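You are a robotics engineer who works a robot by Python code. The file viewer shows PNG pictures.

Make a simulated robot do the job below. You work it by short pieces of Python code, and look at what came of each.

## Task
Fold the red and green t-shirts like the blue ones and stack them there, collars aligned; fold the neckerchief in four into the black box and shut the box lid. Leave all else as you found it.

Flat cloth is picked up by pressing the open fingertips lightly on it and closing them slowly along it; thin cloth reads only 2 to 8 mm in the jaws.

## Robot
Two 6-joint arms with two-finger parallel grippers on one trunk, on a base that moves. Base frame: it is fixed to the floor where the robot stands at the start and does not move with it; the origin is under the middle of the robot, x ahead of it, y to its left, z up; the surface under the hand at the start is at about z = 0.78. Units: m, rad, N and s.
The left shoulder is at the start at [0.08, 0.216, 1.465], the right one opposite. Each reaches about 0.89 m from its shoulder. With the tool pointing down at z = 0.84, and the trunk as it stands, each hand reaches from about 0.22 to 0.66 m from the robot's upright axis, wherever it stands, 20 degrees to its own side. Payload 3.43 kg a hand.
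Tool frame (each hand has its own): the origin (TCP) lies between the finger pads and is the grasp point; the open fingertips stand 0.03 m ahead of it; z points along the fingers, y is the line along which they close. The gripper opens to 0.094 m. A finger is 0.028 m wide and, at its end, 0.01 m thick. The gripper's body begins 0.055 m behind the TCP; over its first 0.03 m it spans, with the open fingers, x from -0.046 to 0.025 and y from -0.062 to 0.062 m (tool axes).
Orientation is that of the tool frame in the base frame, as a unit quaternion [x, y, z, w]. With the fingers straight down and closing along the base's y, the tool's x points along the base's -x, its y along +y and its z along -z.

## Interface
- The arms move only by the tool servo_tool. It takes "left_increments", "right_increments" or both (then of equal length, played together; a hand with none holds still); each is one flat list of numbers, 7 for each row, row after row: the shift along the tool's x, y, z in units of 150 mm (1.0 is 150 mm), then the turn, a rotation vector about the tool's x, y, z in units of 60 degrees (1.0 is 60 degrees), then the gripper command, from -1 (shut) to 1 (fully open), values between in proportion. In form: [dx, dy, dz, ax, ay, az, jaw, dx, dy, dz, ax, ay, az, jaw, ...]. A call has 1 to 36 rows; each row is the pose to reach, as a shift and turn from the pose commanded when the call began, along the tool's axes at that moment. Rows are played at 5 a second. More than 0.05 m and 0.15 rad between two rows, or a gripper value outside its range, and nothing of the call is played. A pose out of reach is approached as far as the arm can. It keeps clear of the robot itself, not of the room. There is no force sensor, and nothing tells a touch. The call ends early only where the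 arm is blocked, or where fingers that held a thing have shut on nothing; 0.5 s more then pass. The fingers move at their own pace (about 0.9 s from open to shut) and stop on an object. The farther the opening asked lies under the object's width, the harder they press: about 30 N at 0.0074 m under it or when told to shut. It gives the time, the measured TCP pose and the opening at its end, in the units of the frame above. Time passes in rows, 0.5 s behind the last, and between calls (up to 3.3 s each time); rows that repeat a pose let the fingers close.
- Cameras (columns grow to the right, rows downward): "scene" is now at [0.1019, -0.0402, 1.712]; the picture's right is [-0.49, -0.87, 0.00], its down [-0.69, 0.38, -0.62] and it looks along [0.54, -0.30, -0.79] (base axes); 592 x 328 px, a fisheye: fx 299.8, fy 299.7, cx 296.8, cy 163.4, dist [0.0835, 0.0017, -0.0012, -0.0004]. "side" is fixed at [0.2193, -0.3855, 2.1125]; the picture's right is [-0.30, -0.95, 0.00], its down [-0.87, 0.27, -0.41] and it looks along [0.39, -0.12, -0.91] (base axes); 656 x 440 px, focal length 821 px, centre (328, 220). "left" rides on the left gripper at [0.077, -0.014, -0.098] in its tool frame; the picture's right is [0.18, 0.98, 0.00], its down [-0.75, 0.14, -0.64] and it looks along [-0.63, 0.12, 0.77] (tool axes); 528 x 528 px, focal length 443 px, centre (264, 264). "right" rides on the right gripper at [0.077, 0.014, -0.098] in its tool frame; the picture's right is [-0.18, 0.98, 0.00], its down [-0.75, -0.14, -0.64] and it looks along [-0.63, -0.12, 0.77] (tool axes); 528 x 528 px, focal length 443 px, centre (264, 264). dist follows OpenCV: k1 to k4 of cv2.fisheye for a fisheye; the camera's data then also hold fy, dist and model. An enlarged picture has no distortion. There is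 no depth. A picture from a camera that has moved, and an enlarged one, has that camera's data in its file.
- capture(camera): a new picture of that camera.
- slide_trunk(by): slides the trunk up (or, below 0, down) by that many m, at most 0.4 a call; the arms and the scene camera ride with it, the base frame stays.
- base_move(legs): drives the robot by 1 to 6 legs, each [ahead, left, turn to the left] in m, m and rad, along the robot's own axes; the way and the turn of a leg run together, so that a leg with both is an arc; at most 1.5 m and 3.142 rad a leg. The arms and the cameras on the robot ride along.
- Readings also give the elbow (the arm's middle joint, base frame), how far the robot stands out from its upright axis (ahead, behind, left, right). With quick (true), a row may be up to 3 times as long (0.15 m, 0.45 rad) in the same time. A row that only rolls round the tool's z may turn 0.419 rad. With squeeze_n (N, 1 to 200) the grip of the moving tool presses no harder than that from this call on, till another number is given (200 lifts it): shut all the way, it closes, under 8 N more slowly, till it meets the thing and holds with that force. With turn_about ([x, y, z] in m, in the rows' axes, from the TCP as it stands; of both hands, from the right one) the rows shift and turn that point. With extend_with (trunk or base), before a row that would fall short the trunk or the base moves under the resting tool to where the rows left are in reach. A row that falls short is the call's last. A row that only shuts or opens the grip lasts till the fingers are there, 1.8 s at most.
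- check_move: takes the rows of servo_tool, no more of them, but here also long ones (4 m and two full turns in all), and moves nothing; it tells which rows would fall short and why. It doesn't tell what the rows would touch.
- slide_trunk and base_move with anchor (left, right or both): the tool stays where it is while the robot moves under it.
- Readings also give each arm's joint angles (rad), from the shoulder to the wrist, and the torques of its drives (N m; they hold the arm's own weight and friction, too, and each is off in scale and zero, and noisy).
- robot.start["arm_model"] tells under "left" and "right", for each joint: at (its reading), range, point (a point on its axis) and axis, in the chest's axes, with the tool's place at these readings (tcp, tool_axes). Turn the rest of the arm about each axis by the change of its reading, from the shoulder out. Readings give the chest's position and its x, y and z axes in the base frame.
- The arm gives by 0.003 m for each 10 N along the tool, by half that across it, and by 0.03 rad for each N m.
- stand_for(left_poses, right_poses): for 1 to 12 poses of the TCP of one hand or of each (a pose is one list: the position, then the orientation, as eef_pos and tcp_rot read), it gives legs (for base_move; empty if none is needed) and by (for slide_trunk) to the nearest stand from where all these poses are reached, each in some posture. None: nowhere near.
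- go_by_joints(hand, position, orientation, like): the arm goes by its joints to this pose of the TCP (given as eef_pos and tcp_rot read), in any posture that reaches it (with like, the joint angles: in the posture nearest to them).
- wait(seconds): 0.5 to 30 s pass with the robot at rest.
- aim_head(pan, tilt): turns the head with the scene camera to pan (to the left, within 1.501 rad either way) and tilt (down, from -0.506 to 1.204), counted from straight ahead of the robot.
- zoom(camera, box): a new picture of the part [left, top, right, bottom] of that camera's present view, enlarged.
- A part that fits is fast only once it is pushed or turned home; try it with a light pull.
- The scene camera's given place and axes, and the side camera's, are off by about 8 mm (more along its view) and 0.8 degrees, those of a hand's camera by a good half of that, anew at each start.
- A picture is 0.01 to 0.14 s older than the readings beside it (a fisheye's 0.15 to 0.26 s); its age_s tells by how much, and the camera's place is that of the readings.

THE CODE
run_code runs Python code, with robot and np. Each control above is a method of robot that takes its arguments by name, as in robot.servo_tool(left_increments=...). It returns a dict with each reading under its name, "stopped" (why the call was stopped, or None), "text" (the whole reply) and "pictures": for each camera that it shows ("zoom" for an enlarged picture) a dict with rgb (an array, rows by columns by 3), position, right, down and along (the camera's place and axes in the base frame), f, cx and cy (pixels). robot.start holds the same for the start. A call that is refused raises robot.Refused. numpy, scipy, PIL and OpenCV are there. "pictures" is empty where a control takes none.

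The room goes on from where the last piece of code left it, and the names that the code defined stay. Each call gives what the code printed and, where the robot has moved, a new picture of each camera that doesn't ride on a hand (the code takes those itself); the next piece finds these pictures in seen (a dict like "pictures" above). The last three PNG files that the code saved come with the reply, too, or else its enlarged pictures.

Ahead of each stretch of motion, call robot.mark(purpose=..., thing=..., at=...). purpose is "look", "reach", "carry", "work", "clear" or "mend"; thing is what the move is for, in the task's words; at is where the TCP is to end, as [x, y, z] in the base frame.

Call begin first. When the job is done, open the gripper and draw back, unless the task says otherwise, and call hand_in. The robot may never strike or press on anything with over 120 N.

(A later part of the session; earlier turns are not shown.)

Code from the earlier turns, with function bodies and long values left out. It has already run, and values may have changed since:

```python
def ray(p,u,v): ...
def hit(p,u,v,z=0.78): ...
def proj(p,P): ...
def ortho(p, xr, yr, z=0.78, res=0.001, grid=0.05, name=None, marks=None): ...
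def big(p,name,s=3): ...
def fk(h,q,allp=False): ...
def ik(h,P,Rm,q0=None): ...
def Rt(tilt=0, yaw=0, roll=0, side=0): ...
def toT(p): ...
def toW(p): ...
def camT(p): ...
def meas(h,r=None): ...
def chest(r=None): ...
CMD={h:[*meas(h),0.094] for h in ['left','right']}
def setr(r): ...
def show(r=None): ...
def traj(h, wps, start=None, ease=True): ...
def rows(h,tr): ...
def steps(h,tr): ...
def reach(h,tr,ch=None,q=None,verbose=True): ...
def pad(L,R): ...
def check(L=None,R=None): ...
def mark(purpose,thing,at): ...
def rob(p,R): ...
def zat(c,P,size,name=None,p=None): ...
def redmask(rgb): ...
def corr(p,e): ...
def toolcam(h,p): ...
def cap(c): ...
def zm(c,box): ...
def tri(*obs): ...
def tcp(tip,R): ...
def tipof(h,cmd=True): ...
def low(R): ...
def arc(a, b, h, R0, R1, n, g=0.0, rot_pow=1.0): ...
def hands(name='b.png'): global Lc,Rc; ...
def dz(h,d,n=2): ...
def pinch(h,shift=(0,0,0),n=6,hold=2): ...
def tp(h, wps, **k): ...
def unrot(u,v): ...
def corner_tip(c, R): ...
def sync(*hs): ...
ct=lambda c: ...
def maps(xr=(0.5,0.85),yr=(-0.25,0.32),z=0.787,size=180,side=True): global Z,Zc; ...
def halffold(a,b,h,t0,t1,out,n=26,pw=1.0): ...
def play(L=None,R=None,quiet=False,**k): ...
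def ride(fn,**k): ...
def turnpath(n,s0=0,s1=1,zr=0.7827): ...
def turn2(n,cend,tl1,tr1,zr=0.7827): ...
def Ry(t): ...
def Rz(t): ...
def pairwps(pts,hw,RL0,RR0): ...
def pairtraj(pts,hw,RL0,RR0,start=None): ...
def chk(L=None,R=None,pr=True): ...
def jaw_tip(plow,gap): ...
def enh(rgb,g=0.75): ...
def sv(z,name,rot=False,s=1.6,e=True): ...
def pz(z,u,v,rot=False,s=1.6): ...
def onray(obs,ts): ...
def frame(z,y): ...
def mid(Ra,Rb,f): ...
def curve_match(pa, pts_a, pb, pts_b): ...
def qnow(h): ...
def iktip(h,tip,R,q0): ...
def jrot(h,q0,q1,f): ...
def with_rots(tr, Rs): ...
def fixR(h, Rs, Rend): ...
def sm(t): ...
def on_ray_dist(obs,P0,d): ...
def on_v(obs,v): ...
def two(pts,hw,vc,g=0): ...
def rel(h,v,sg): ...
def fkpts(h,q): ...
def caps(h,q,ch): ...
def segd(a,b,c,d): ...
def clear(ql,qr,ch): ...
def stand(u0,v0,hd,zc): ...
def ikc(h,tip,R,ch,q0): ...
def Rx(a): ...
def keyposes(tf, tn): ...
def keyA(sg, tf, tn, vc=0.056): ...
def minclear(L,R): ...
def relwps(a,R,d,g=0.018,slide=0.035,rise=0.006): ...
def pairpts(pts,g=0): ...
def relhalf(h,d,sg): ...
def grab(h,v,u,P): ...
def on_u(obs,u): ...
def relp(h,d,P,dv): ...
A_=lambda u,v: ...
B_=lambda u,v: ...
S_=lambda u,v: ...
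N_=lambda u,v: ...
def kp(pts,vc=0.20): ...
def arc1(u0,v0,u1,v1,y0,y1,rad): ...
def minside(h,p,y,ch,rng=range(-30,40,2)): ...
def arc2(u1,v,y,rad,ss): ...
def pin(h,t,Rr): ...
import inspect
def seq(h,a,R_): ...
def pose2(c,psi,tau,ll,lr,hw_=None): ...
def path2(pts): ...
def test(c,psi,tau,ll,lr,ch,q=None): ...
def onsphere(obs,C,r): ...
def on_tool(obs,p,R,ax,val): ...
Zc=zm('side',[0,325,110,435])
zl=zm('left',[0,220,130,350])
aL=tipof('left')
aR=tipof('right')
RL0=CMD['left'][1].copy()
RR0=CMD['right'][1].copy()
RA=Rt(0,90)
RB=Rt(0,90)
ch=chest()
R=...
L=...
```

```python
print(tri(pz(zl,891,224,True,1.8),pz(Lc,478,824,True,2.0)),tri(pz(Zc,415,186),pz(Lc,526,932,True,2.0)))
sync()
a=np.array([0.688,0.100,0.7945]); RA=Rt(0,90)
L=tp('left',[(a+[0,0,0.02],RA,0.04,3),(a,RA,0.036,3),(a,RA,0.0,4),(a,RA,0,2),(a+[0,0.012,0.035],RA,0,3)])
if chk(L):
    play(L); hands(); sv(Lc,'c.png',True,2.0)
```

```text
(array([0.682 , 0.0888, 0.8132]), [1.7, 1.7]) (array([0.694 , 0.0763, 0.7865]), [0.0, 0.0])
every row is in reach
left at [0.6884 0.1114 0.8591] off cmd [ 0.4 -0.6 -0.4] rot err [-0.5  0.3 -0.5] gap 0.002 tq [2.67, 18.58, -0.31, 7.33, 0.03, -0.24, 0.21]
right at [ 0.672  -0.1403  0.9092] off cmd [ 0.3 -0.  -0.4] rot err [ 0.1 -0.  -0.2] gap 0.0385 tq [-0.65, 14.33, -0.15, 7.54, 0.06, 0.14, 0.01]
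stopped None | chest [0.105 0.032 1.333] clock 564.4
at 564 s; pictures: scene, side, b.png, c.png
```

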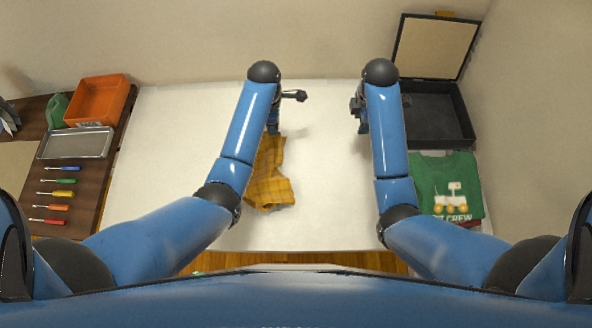

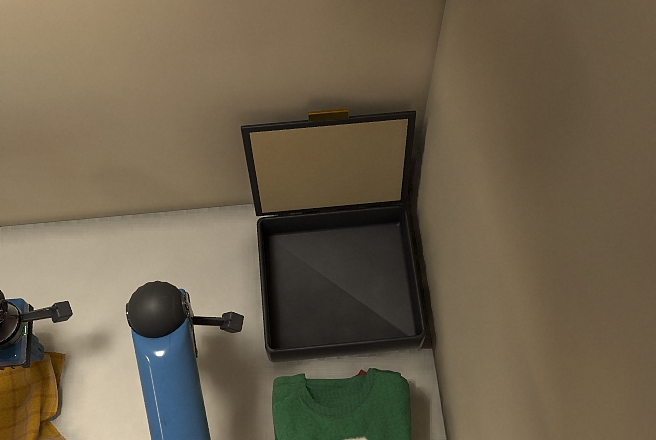

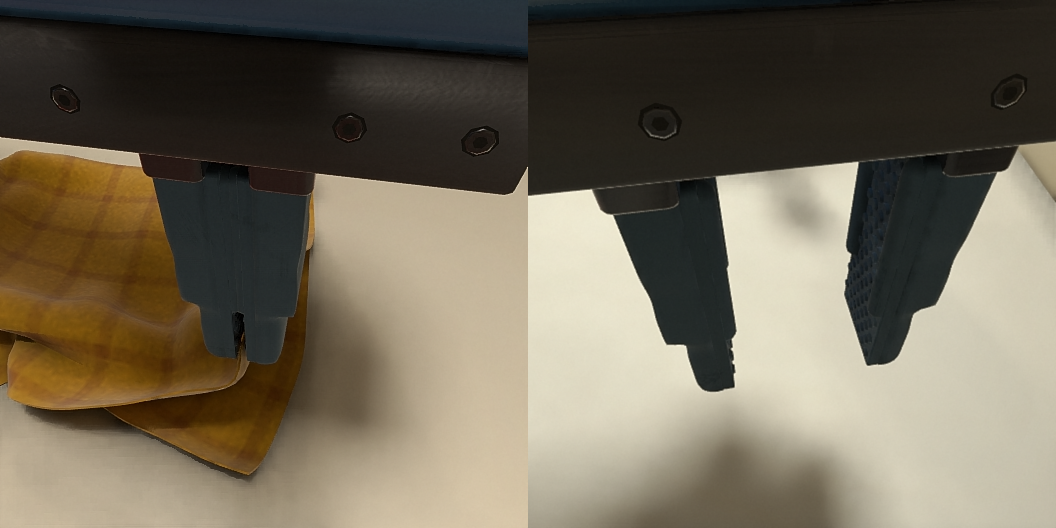

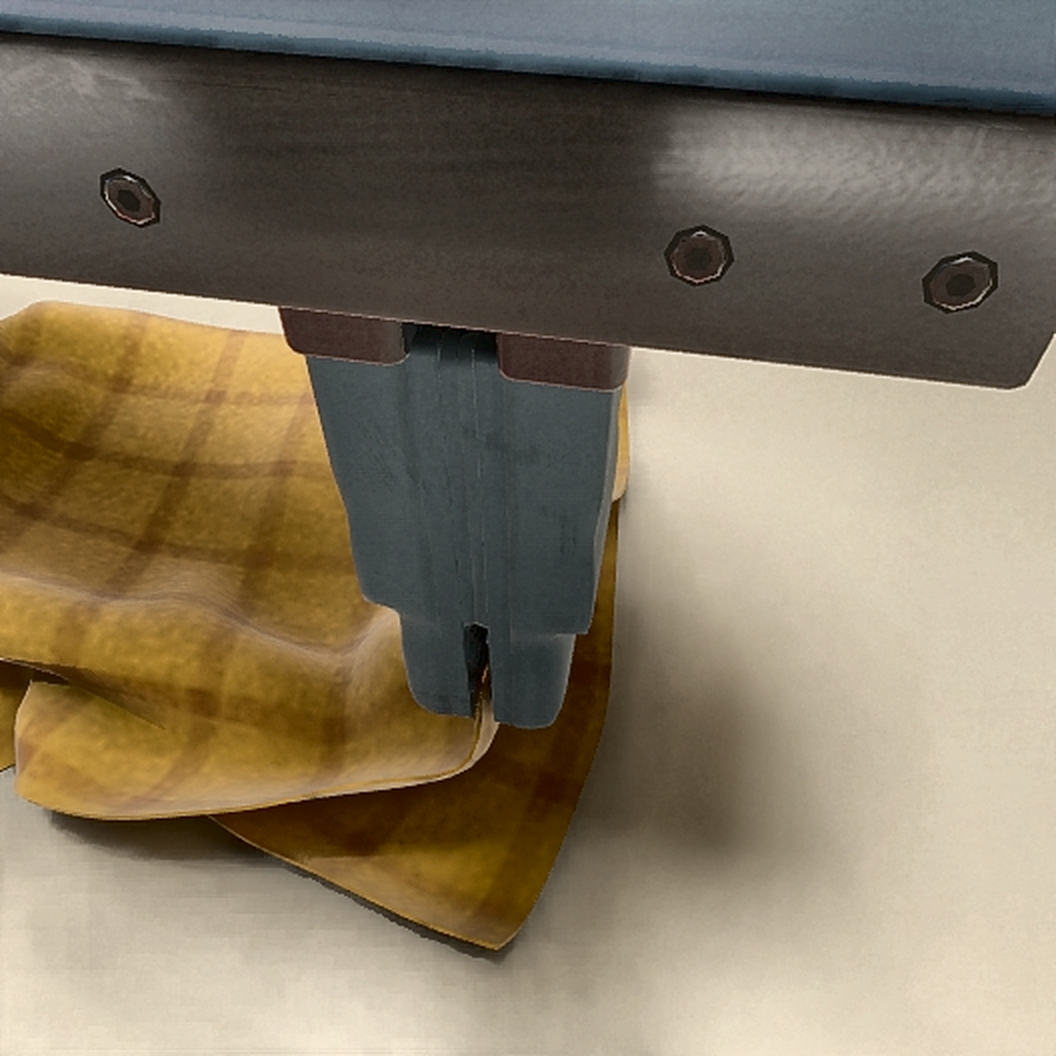

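```python
sv0={h:list(CMD[h]) for h in CMD}
L1=tp('left',[(np.array([0.695,0.16,0.89]),Ry(10)@Rt(0,55),0,4),(np.array([0.70,0.24,0.925]),Ry(16)@Rt(0,5),0,5)],ease=True)
CMD['left']=list(L1[-1])
L2=tp('left',[(np.array([0.705,0.32,0.91]),Ry(16)@Rt(0,-45),0,5),(np.array([0.705,0.375,0.865]),Ry(12)@Rt(0,-90),0,5)])
CMD['left']=sv0['left']
# one flowing curve: positions from a single spline, turn spread evenly
Pp=tp('left',[(np.array([0.695,0.16,0.89]),RA,0,4),(np.array([0.70,0.24,0.925]),RA,0,5),(np.array([0.705,0.32,0.91]),RA,0,5),(np.array([0.705,0.375,0.865]),RA,0,5)])
L=[]
for i,(p,R_,g) in enumerate(Pp):
    s=(i+1)/len(Pp); e=s*s*(3-2*s)*0.5+0.5*s
    Rr=Ry(np.interp(s,[0,0.4,0.75,1],[0,16,16,12]))@Rt(0,90-180*e)
    L.append((tcp(p+0.03*R_[:,2],Rr),Rr,0))
RB=Ry(-7)@Rt(0,90)
R=tp('right',[(tipof('right'),CMD['right'][1],0.04,8),(np.array([0.68,0.0,0.86]),Ry(0)@Rt(0,90),0.04,6),(np.array([0.68,0.088,0.83]),RB,0.04,5)])
minclear(L,R)
if chk(L,R):
    mark('mend','neckerchief',L[-1][0])
    play(L,R); hands(); maps((0.40,0.78),(-0.02,0.46),0.783,190,side=False); sv(Rc,'c.png',True,2.0)
```

```text
clear [0.11 0.12 0.14 0.16 0.18 0.21 0.23 0.24 0.25 0.24 0.23 0.22 0.21 0.21
 0.21 0.2  0.19 0.19 0.18] ik 0.0
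left hand would fall short: row 19 (row 19: joint 6 at its end (1 is at the shoulder); short by 0.001 m and 1.431 rad; another posture of the arm reaches the last pose; with extend_with the robot looks for a place from which the rows are in reach)
at 564 s; pictures: scene, side
```

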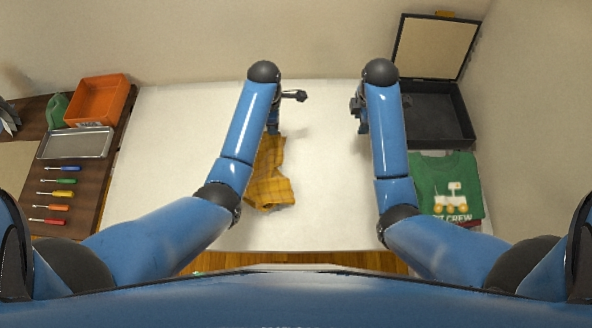

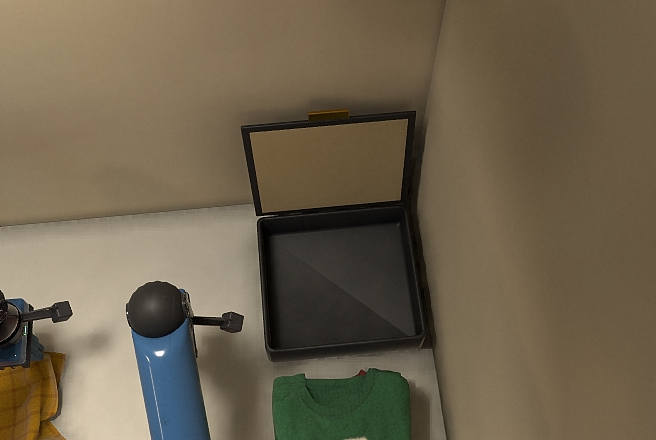

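```python
L=[]
for i,(p,R_,g) in enumerate(Pp):
    s=(i+1)/len(Pp); e=s*s*(3-2*s)*0.5+0.5*s
    Rr=Ry(np.interp(s,[0,0.4,0.75,1],[0,16,16,12]))@Rt(0,90-170*e)
    L.append((tcp(p+0.03*R_[:,2],Rr),Rr,0))
if chk(L,R):
    mark('mend','neckerchief',L[-1][0])
    play(L,R); hands(); maps((0.40,0.78),(-0.02,0.46),0.783,190,side=False); sv(Rc,'c.png',True,2.0)
```

```text
every row is in reach
left at [0.7012 0.3752 0.8921] off cmd [ 2.4  0.2 -2.2] rot err [-0.4 -0.2 -0.5] gap 0.002 tq [2.64, 16.11, -0.01, 7.86, 0.1, 0.11, 0.26]
right at [0.6836 0.0886 0.8598] off cmd [-0.   0.6  0. ] rot err [-0.1 -0.4  0. ] gap 0.0385 tq [-0.59, 19.74, -0.17, 7.37, 0.18, -0.07, 0.0]
stopped None | chest [0.105 0.031 1.333] clock 571.3
at 571 s; pictures: scene, side, b.png, a.png, c.png
```

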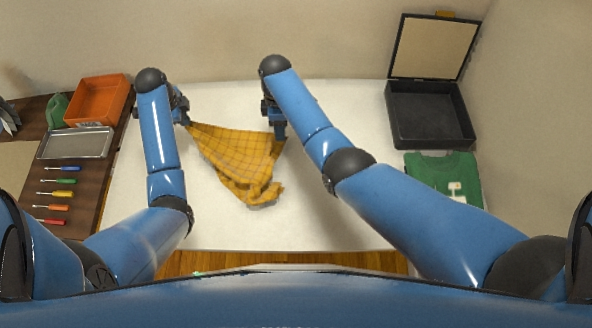

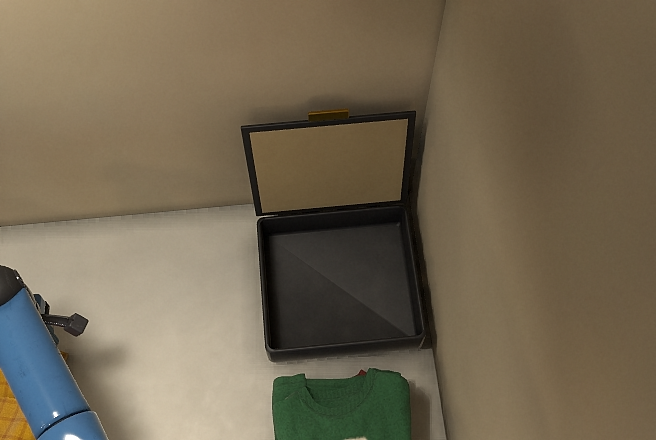

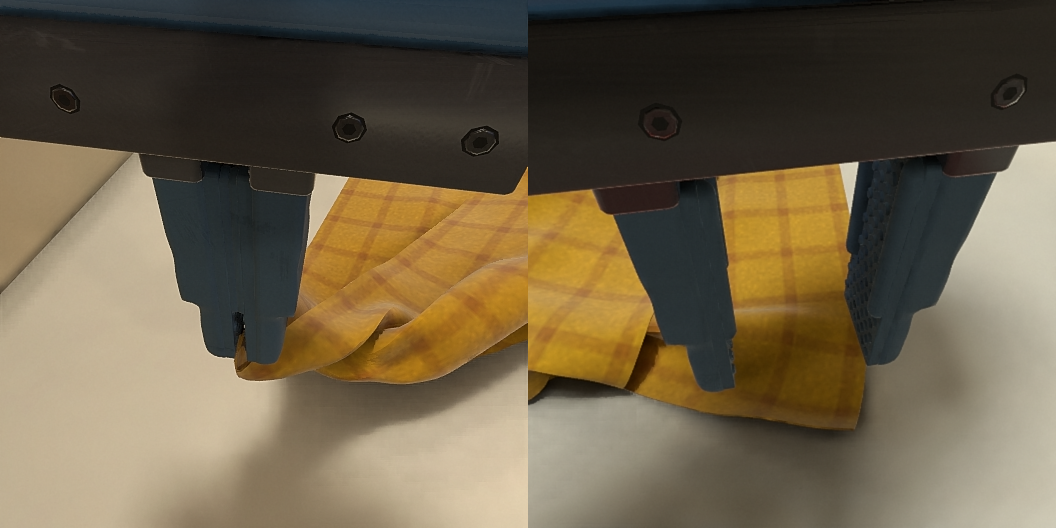

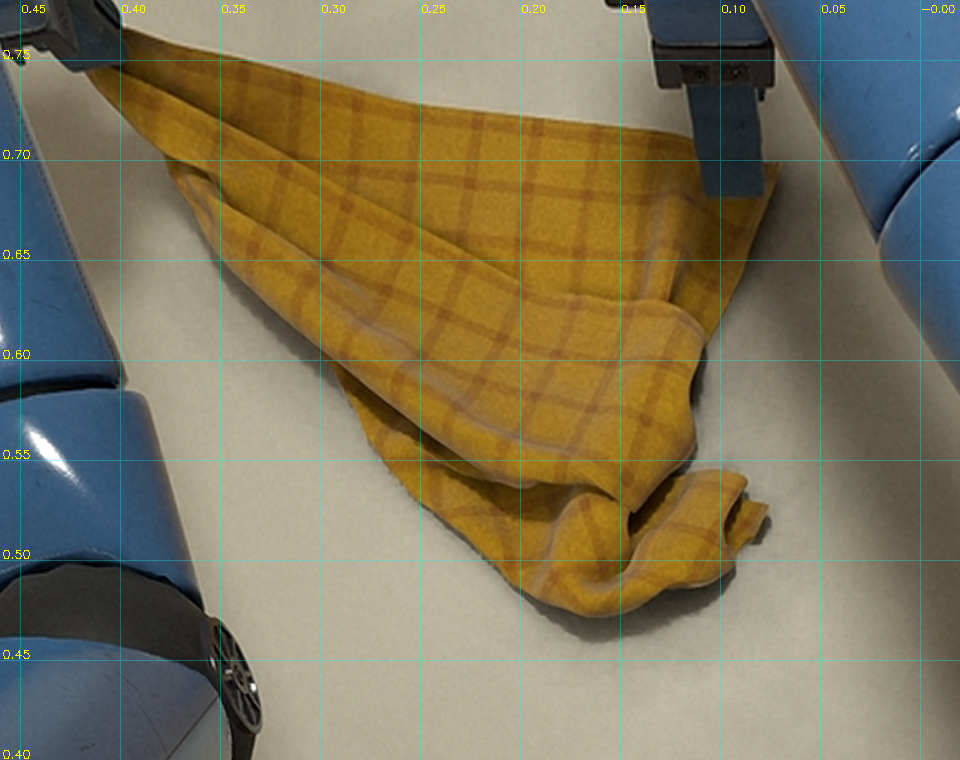

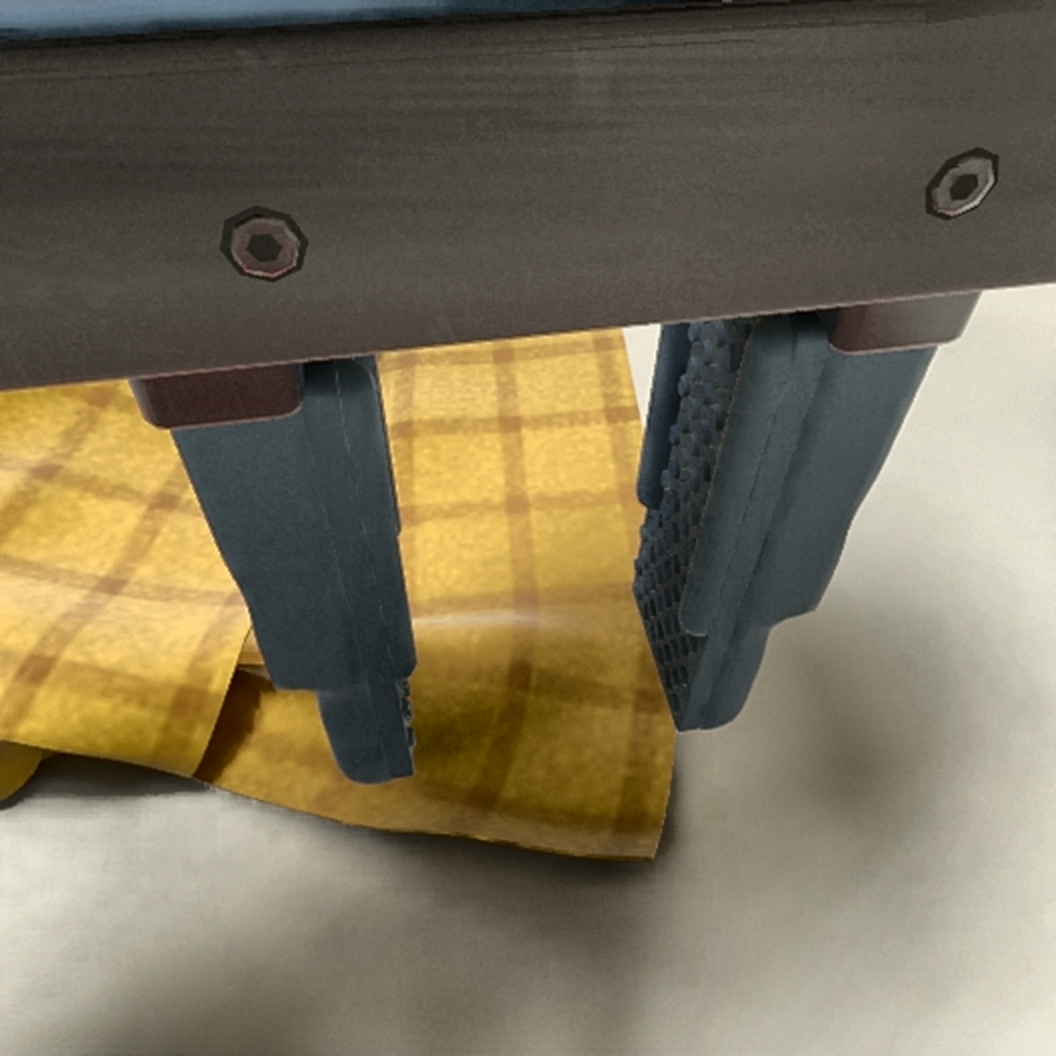

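```python
for a_,b_ in [(655,858),(672,740),(622,330),(400,832)]: print(hit(*pz(Rc,a_,b_,True,2),0.785).round(4))
e=hit(*pz(Rc,672,745,True,2),0.785); print(e)
def RBt(t): return Rz(-12)@Ry(t)@Rt(0,90)
a=np.array([e[0]-0.0135,0.096,0.7805])
R=tp('right',[(a+[0,0,0.014],RBt(-4),0.04,3),(a,RBt(-3.5),0.04,3),(a,RBt(-3.5),0.04,1),(a+[0,0,-0.0005],RBt(-6),0.018,4),(a+[0,0,-0.0005],RBt(-9),0.0,4),(a+[0,0,-0.0005],RBt(-9),0,2),(a+[0.003,0,0.04],RBt(-3),0,4)])
if chk(None,R):
    mark('mend','neckerchief',R[-1][0])
    play(None,R); hands(); sv(Rc,'c.png',True,2.0)
```

```text
[0.6952 0.0706 0.785 ]
[0.705  0.0928 0.785 ]
[0.7278 0.2225 0.785 ]
[0.6477 0.0865 0.785 ]
[0.70469596 0.09178619 0.785     ]
every row is in reach
left at [0.7004 0.3752 0.8917] off cmd [ 1.6  0.2 -2.6] rot err [-0.4 -0.2 -0.4] gap 0.002 tq [2.41, 16.91, -0.02, 6.92, 0.11, 0.01, 0.23]
right at [0.6963 0.0958 0.8504] off cmd [ 0.6  0.1 -0.1] rot err [ 0.  -0.2  0.1] gap 0.002 tq [-0.54, 19.54, -0.13, 7.94, 0.12, -0.13, 0.0]
stopped None | chest [0.105 0.032 1.333] clock 576.0
at 576 s; pictures: scene, side, b.png, c.png
```

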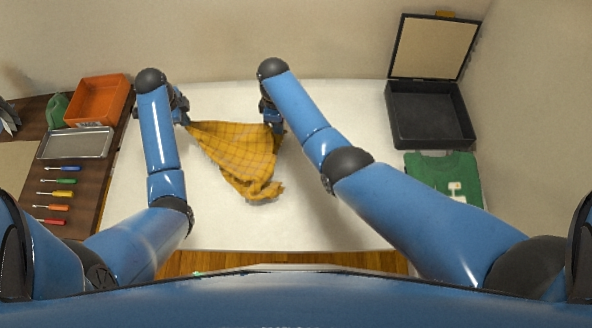

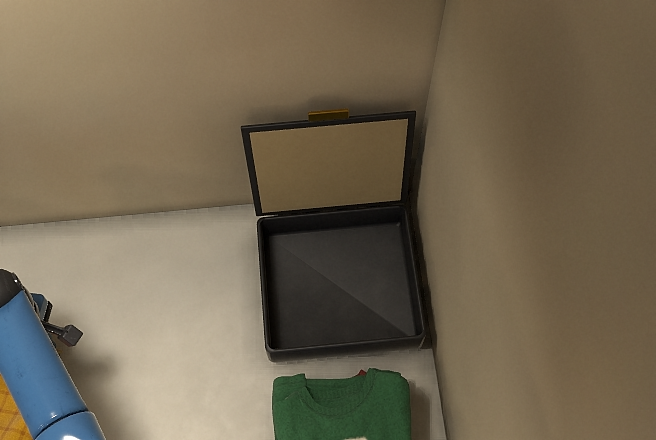

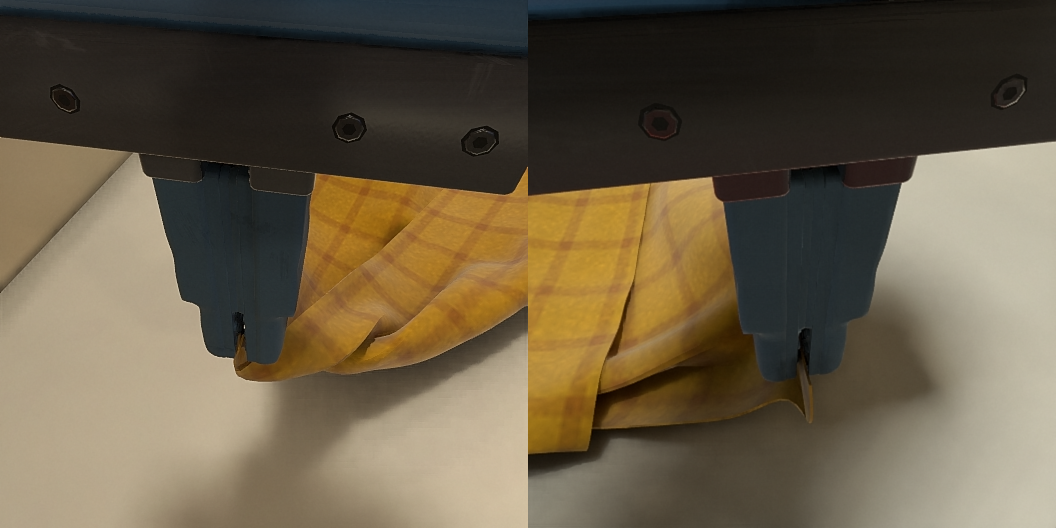

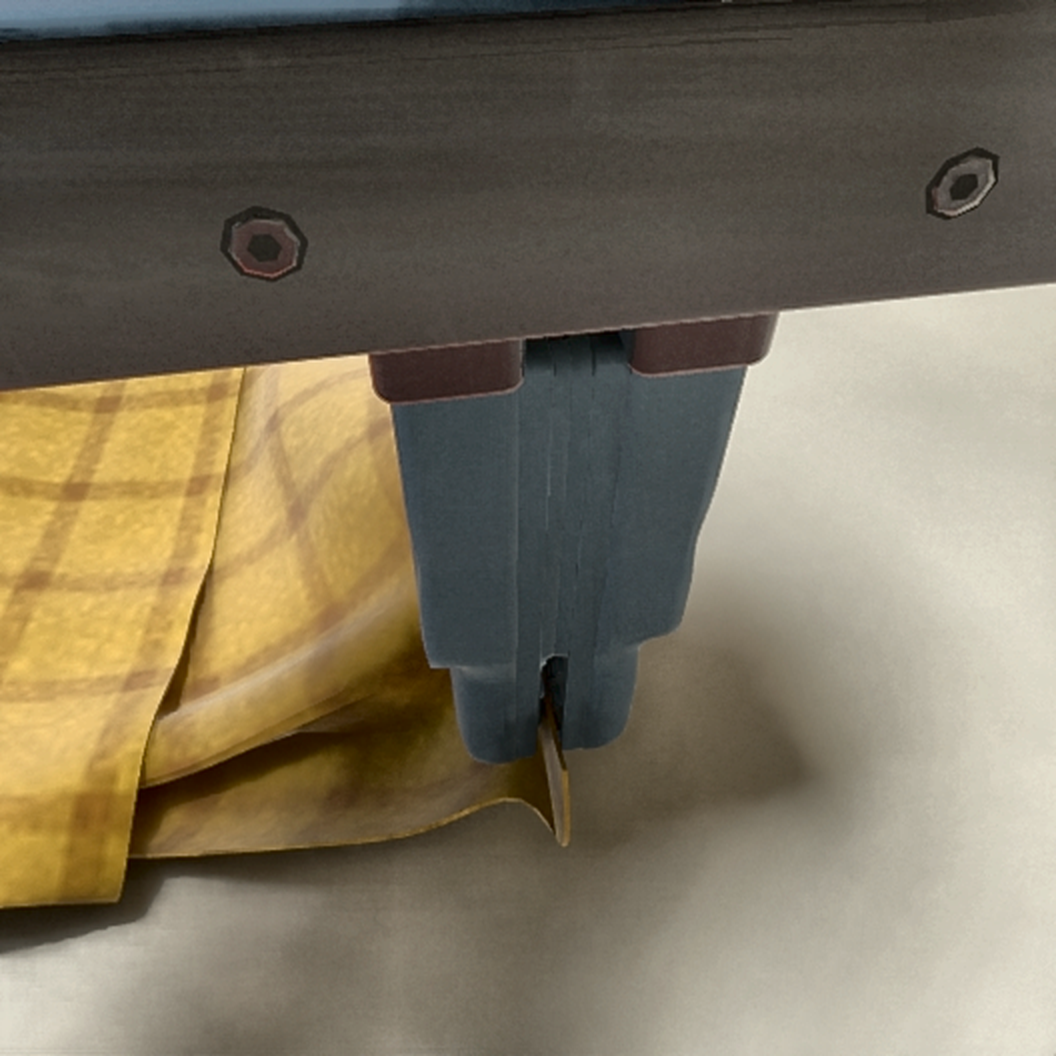

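```python
sync()
ch=chest()
for u,z in [(0.72,1.16),(0.70,1.125),(0.60,1.03),(0.51,0.94),(0.59,0.865),(0.665,0.795)]:
    o=[]
    for h,v,y in (('left',0.319,-90),('right',0.0,90)):
        ok=[t for t in range(-30,91,3) if ikc(h,np.array([u,v,z]),Ry(t)@Rt(0,y),ch,qnow(h))[1]<5e-4]
        o.append((min(ok),max(ok)) if ok else None)
    print('  ',u,z,o)
def two(pts,w=0.319,vc=0.1595):
    Lw=[];Rw=[]
    for u,z,t,n in pts:
        Lw.append((np.array([u,vc+w/2,z]),Ry(t)@Rt(0,-90),0,n)); Rw.append((np.array([u,vc-w/2,z]),Ry(t)@Rt(0,90),0,n))
    return Lw,Rw
Lw,Rw=two([(0.725,1.05,36,5),(0.725,1.165,56,5)])
L=tp('left',[(np.array([0.715,0.355,0.93]),Ry(18)@Rt(0,-87),0,5)]+Lw); R=tp('right',[(np.array([0.712,0.045,0.92]),Ry(16)@Rt(0,86),0,5)]+Rw)
print([round(np.linalg.norm((a[0]+0.03*a[1][:,2])-(b[0]+0.03*b[1][:,2])),3) for a,b in zip(L,R)])
if chk(L,R):
    mark('mend','neckerchief',R[-1][0])
    play(L,R); hands(); z=zat('scene',[0.72,0.16,1.0],230); sv(z,'a.png')
```

```text
0.72 1.16 [(45, 90), (42, 90)]
   0.7 1.125 [(42, 90), (42, 90)]
   0.6 1.03 [(36, 90), (36, 90)]
   0.51 0.94 [(21, 78), (24, 90)]
   0.59 0.865 [(6, 90), (3, 90)]
   0.665 0.795 [(-27, 90), (-21, 90)]
[np.float64(0.285), np.float64(0.29), np.float64(0.297), np.float64(0.304), np.float64(0.31), np.float64(0.314), np.float64(0.316), np.float64(0.318), np.float64(0.319), np.float64(0.319), np.float64(0.319), np.float64(0.319), np.float64(0.319), np.float64(0.319), np.float64(0.319)]
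every row is in reach
left at [0.7001 0.3218 1.1823] off cmd [-0.1  2.8  0.5] rot err [-0.7  0.1 -0.4] gap 0.002 tq [4.01, 14.56, -0.03, 4.05, -0.33, 0.94, 0.22]
right at [ 6.9910e-01 -3.0000e-04  1.1817e+00] off cmd [-1.  -0.3 -0.1] rot err [ 0.3 -0.2  0.1] gap 0.002 tq [0.86, 14.37, -0.11, 6.11, -0.6, 1.02, -0.01]
stopped None | chest [0.105 0.032 1.333] clock 579.4
at 580 s; pictures: scene, side, b.png, a.png
```

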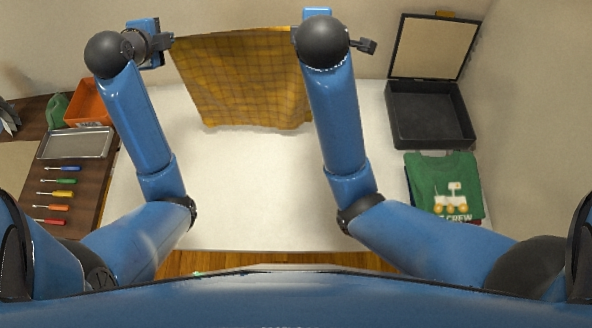

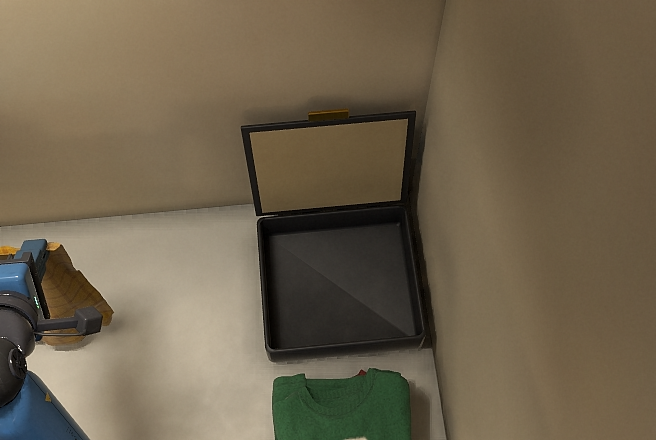

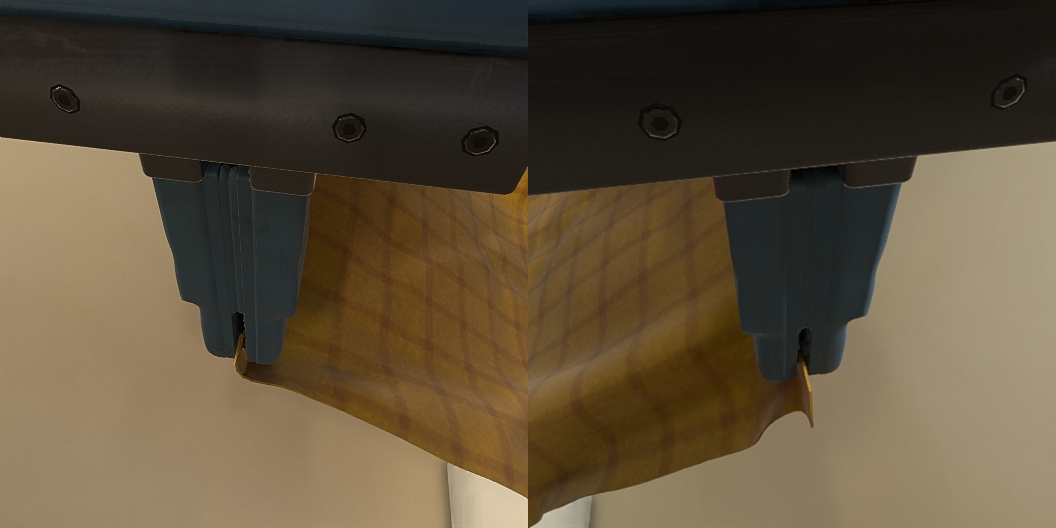

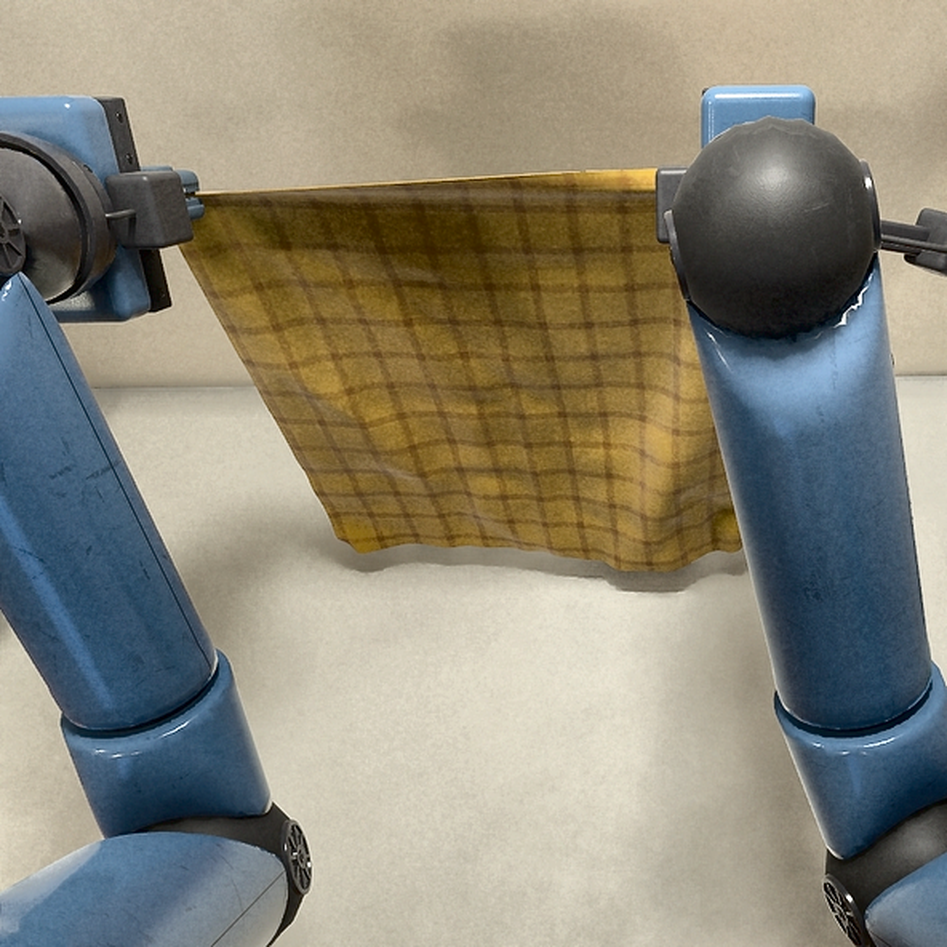

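```python
z=zat('scene',[0.72,0.15,0.83],130); sv(z,'a.png')
Zc=zm('side',[0,230,150,380]); sv(Zc,'c.png')
for P in [(0.725,0.33,0.82),(0.725,0.15,0.82),(0.725,-0.025,0.82)]: print(np.array(proj(z,np.array(P)))*1.6,np.array(proj(Zc,np.array(P)))*1.6)
```

```text
[ 90.78912415 501.15420112] [-458.55200391  537.19102673]
[498.0801611  499.56897972] [ 65.74793791 489.76774289]
[895.77106033 498.02112312] [570.9839589  444.06880357]
at 582 s; pictures: a.png, c.png
```

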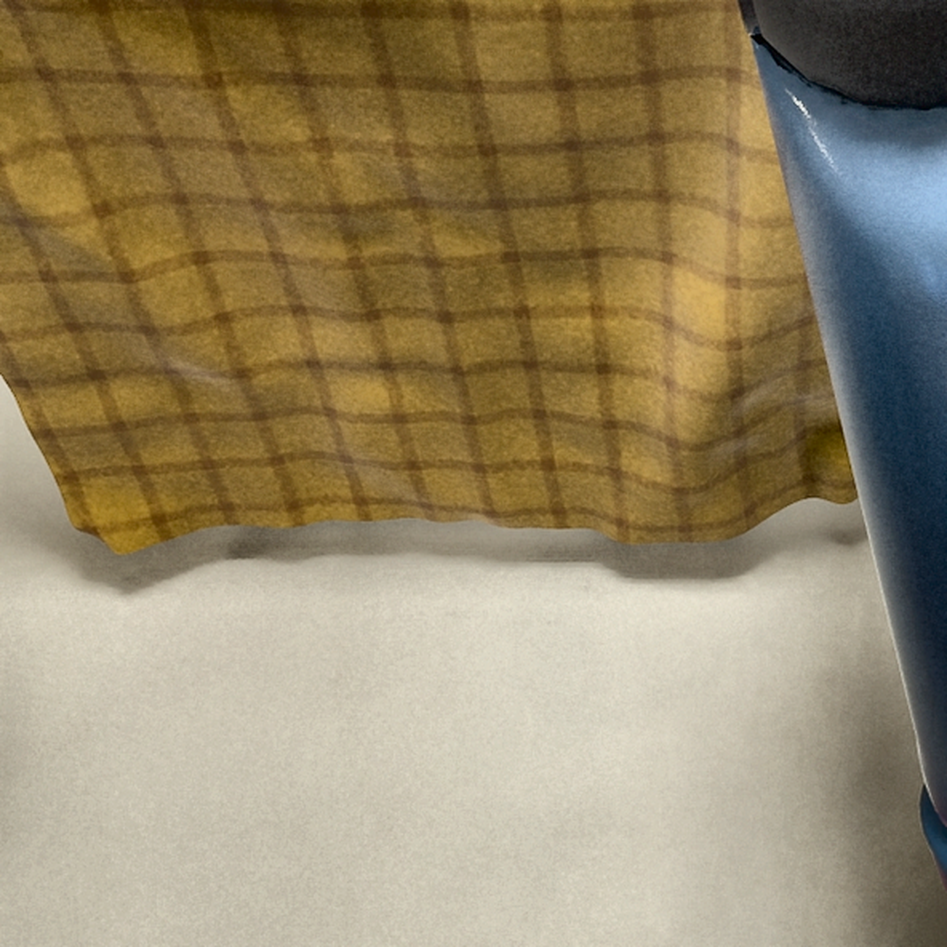

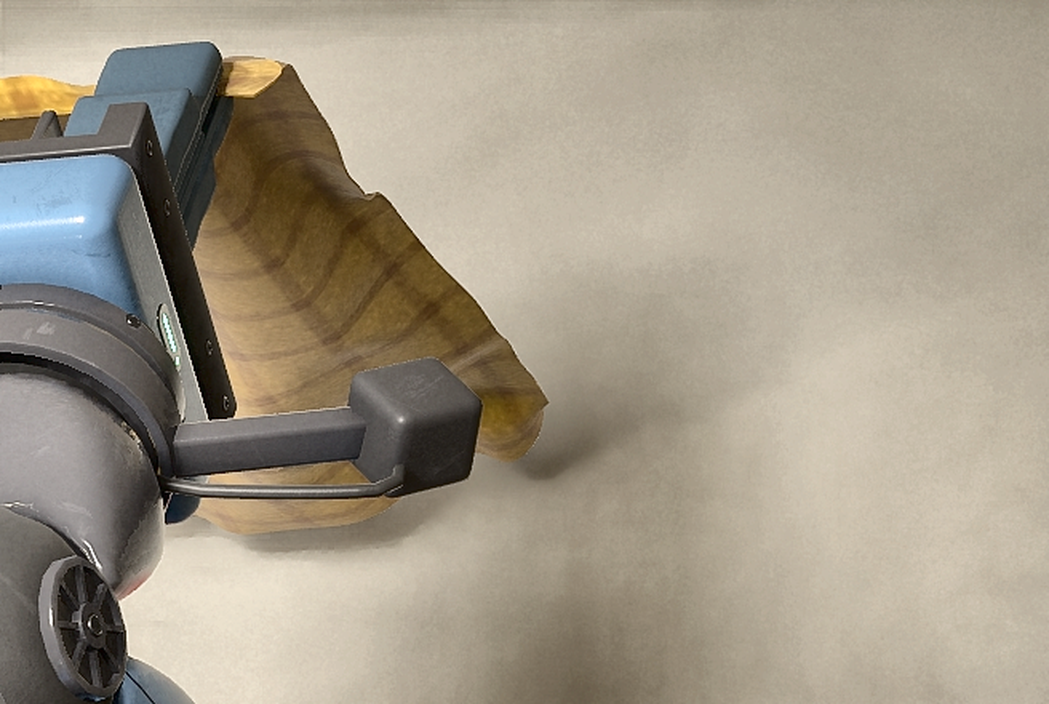

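```python
Lw,Rw=two([(0.742,1.14,50,3),(0.69,1.12,48,3),(0.635,1.095,47,3),(0.548,1.005,37,5),(0.518,0.955,29,3)],w=0.318)
L=tp('left',Lw); R=tp('right',Rw)
if chk(L,R):
    mark('work','neckerchief',R[-1][0])
    play(L,R); hands(); maps((0.42,0.80),(-0.08,0.40),0.783,190,side=False); Zc=zm('side',[0,290,150,440]); sv(Zc,'c.png')
```

```text
every row is in reach
left at [0.5037 0.32   0.9812] off cmd [ 0.2  1.5 -0. ] rot err [-0.4  0.1 -0.4] gap 0.002 tq [2.63, 5.2, -0.13, 6.55, 0.04, 0.27, 0.22]
right at [0.5028 0.0011 0.9809] off cmd [-0.6  0.6 -0.3] rot err [-0.  -0.2 -0.4] gap 0.002 tq [-0.02, 7.57, -0.16, 6.51, -0.25, 0.44, -0.04]
stopped None | chest [0.105 0.032 1.333] clock 585.8
at 586 s; pictures: scene, side, b.png, a.png, c.png
```

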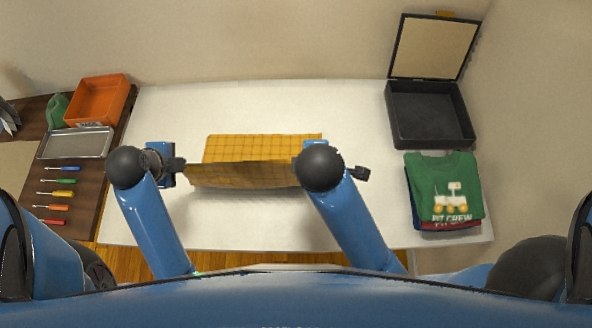

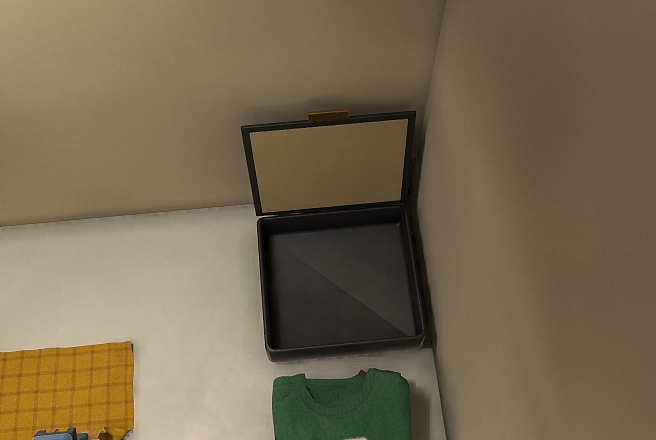

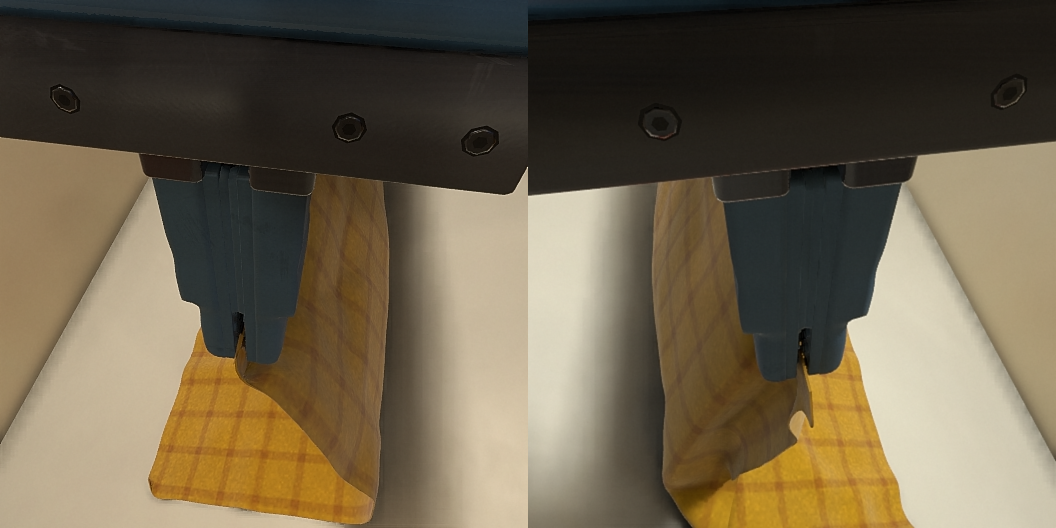

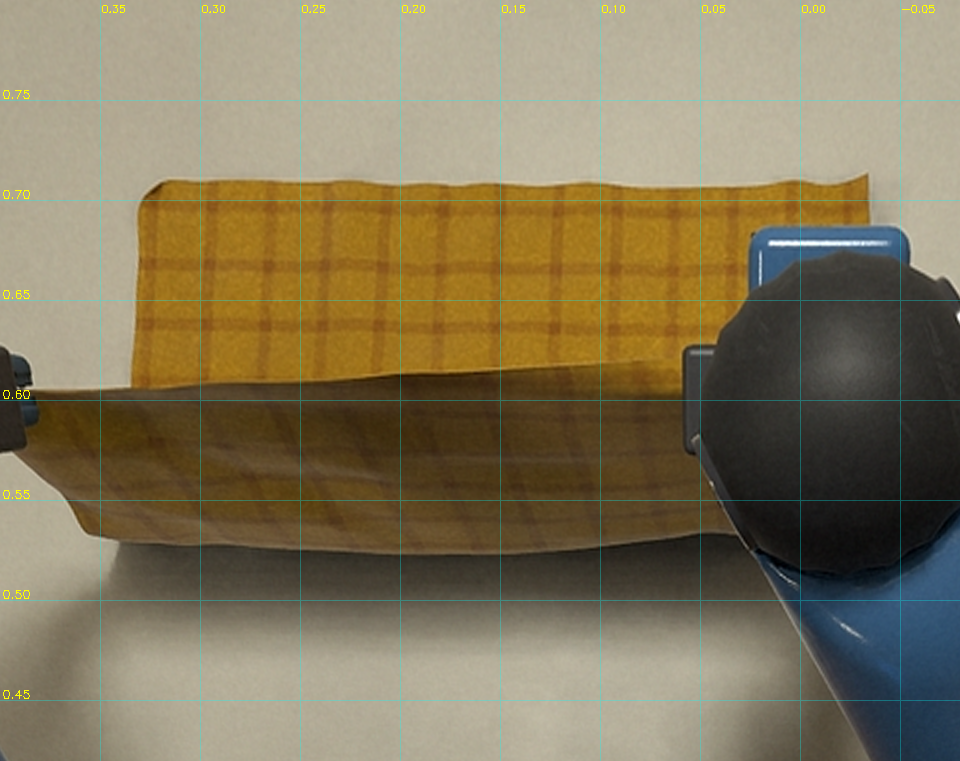

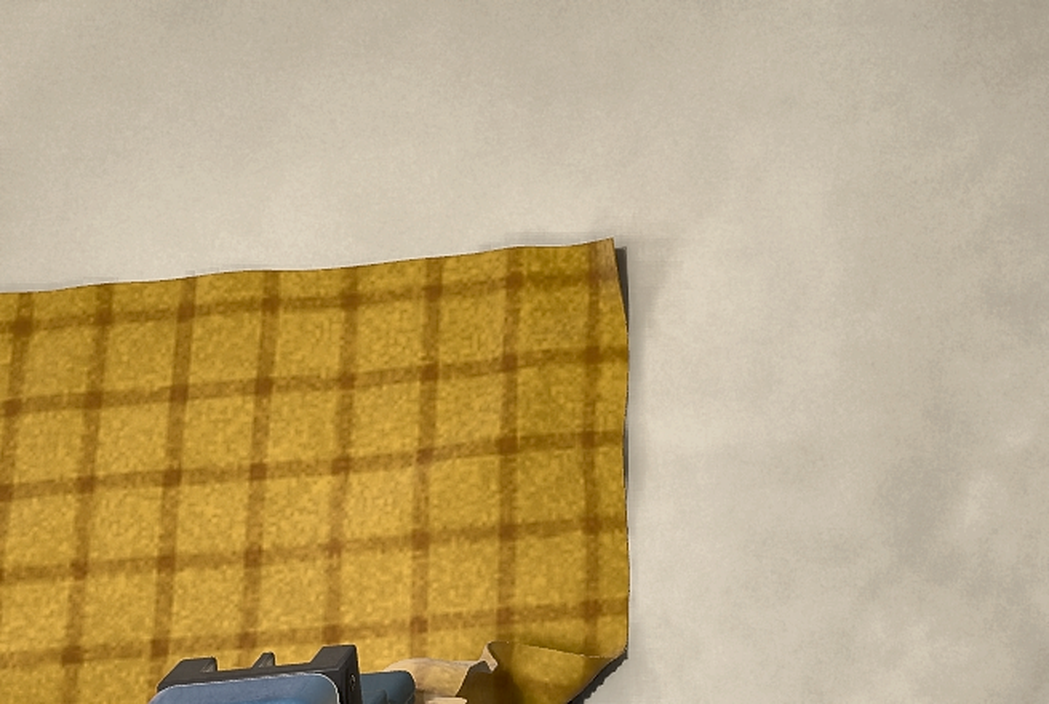

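```python
Lw,Rw=two([(0.533,0.92,22,3),(0.59,0.865,9,4),(0.645,0.812,-5,4),(0.662,0.795,-10,3)],w=0.319,vc=0.157)
L=tp('left',Lw); R=tp('right',Rw)
if chk(L,R):
    mark('work','neckerchief',R[-1][0])
    play(L,R); hands(); maps((0.42,0.80),(-0.08,0.40),0.785,190,side=False); Zc=zm('side',[0,290,150,440]); sv(Zc,'c.png')
```

```text
every row is in reach
left at [0.6674 0.3156 0.8255] off cmd [ 0.2 -0.9  1. ] rot err [-0.3  0.2 -0.1] gap 0.002 tq [2.7, 17.54, -0.13, 7.01, -0.03, -0.43, 0.22]
right at [ 0.6669 -0.0021  0.8248] off cmd [-0.3  0.4  0.3] rot err [ 0.  -0.3 -0.1] gap 0.002 tq [-0.18, 17.57, -0.02, 6.98, 0.1, -0.28, 0.0]
stopped None | chest [0.105 0.032 1.333] clock 589.4
at 589 s; pictures: scene, side, b.png, a.png, c.png
```

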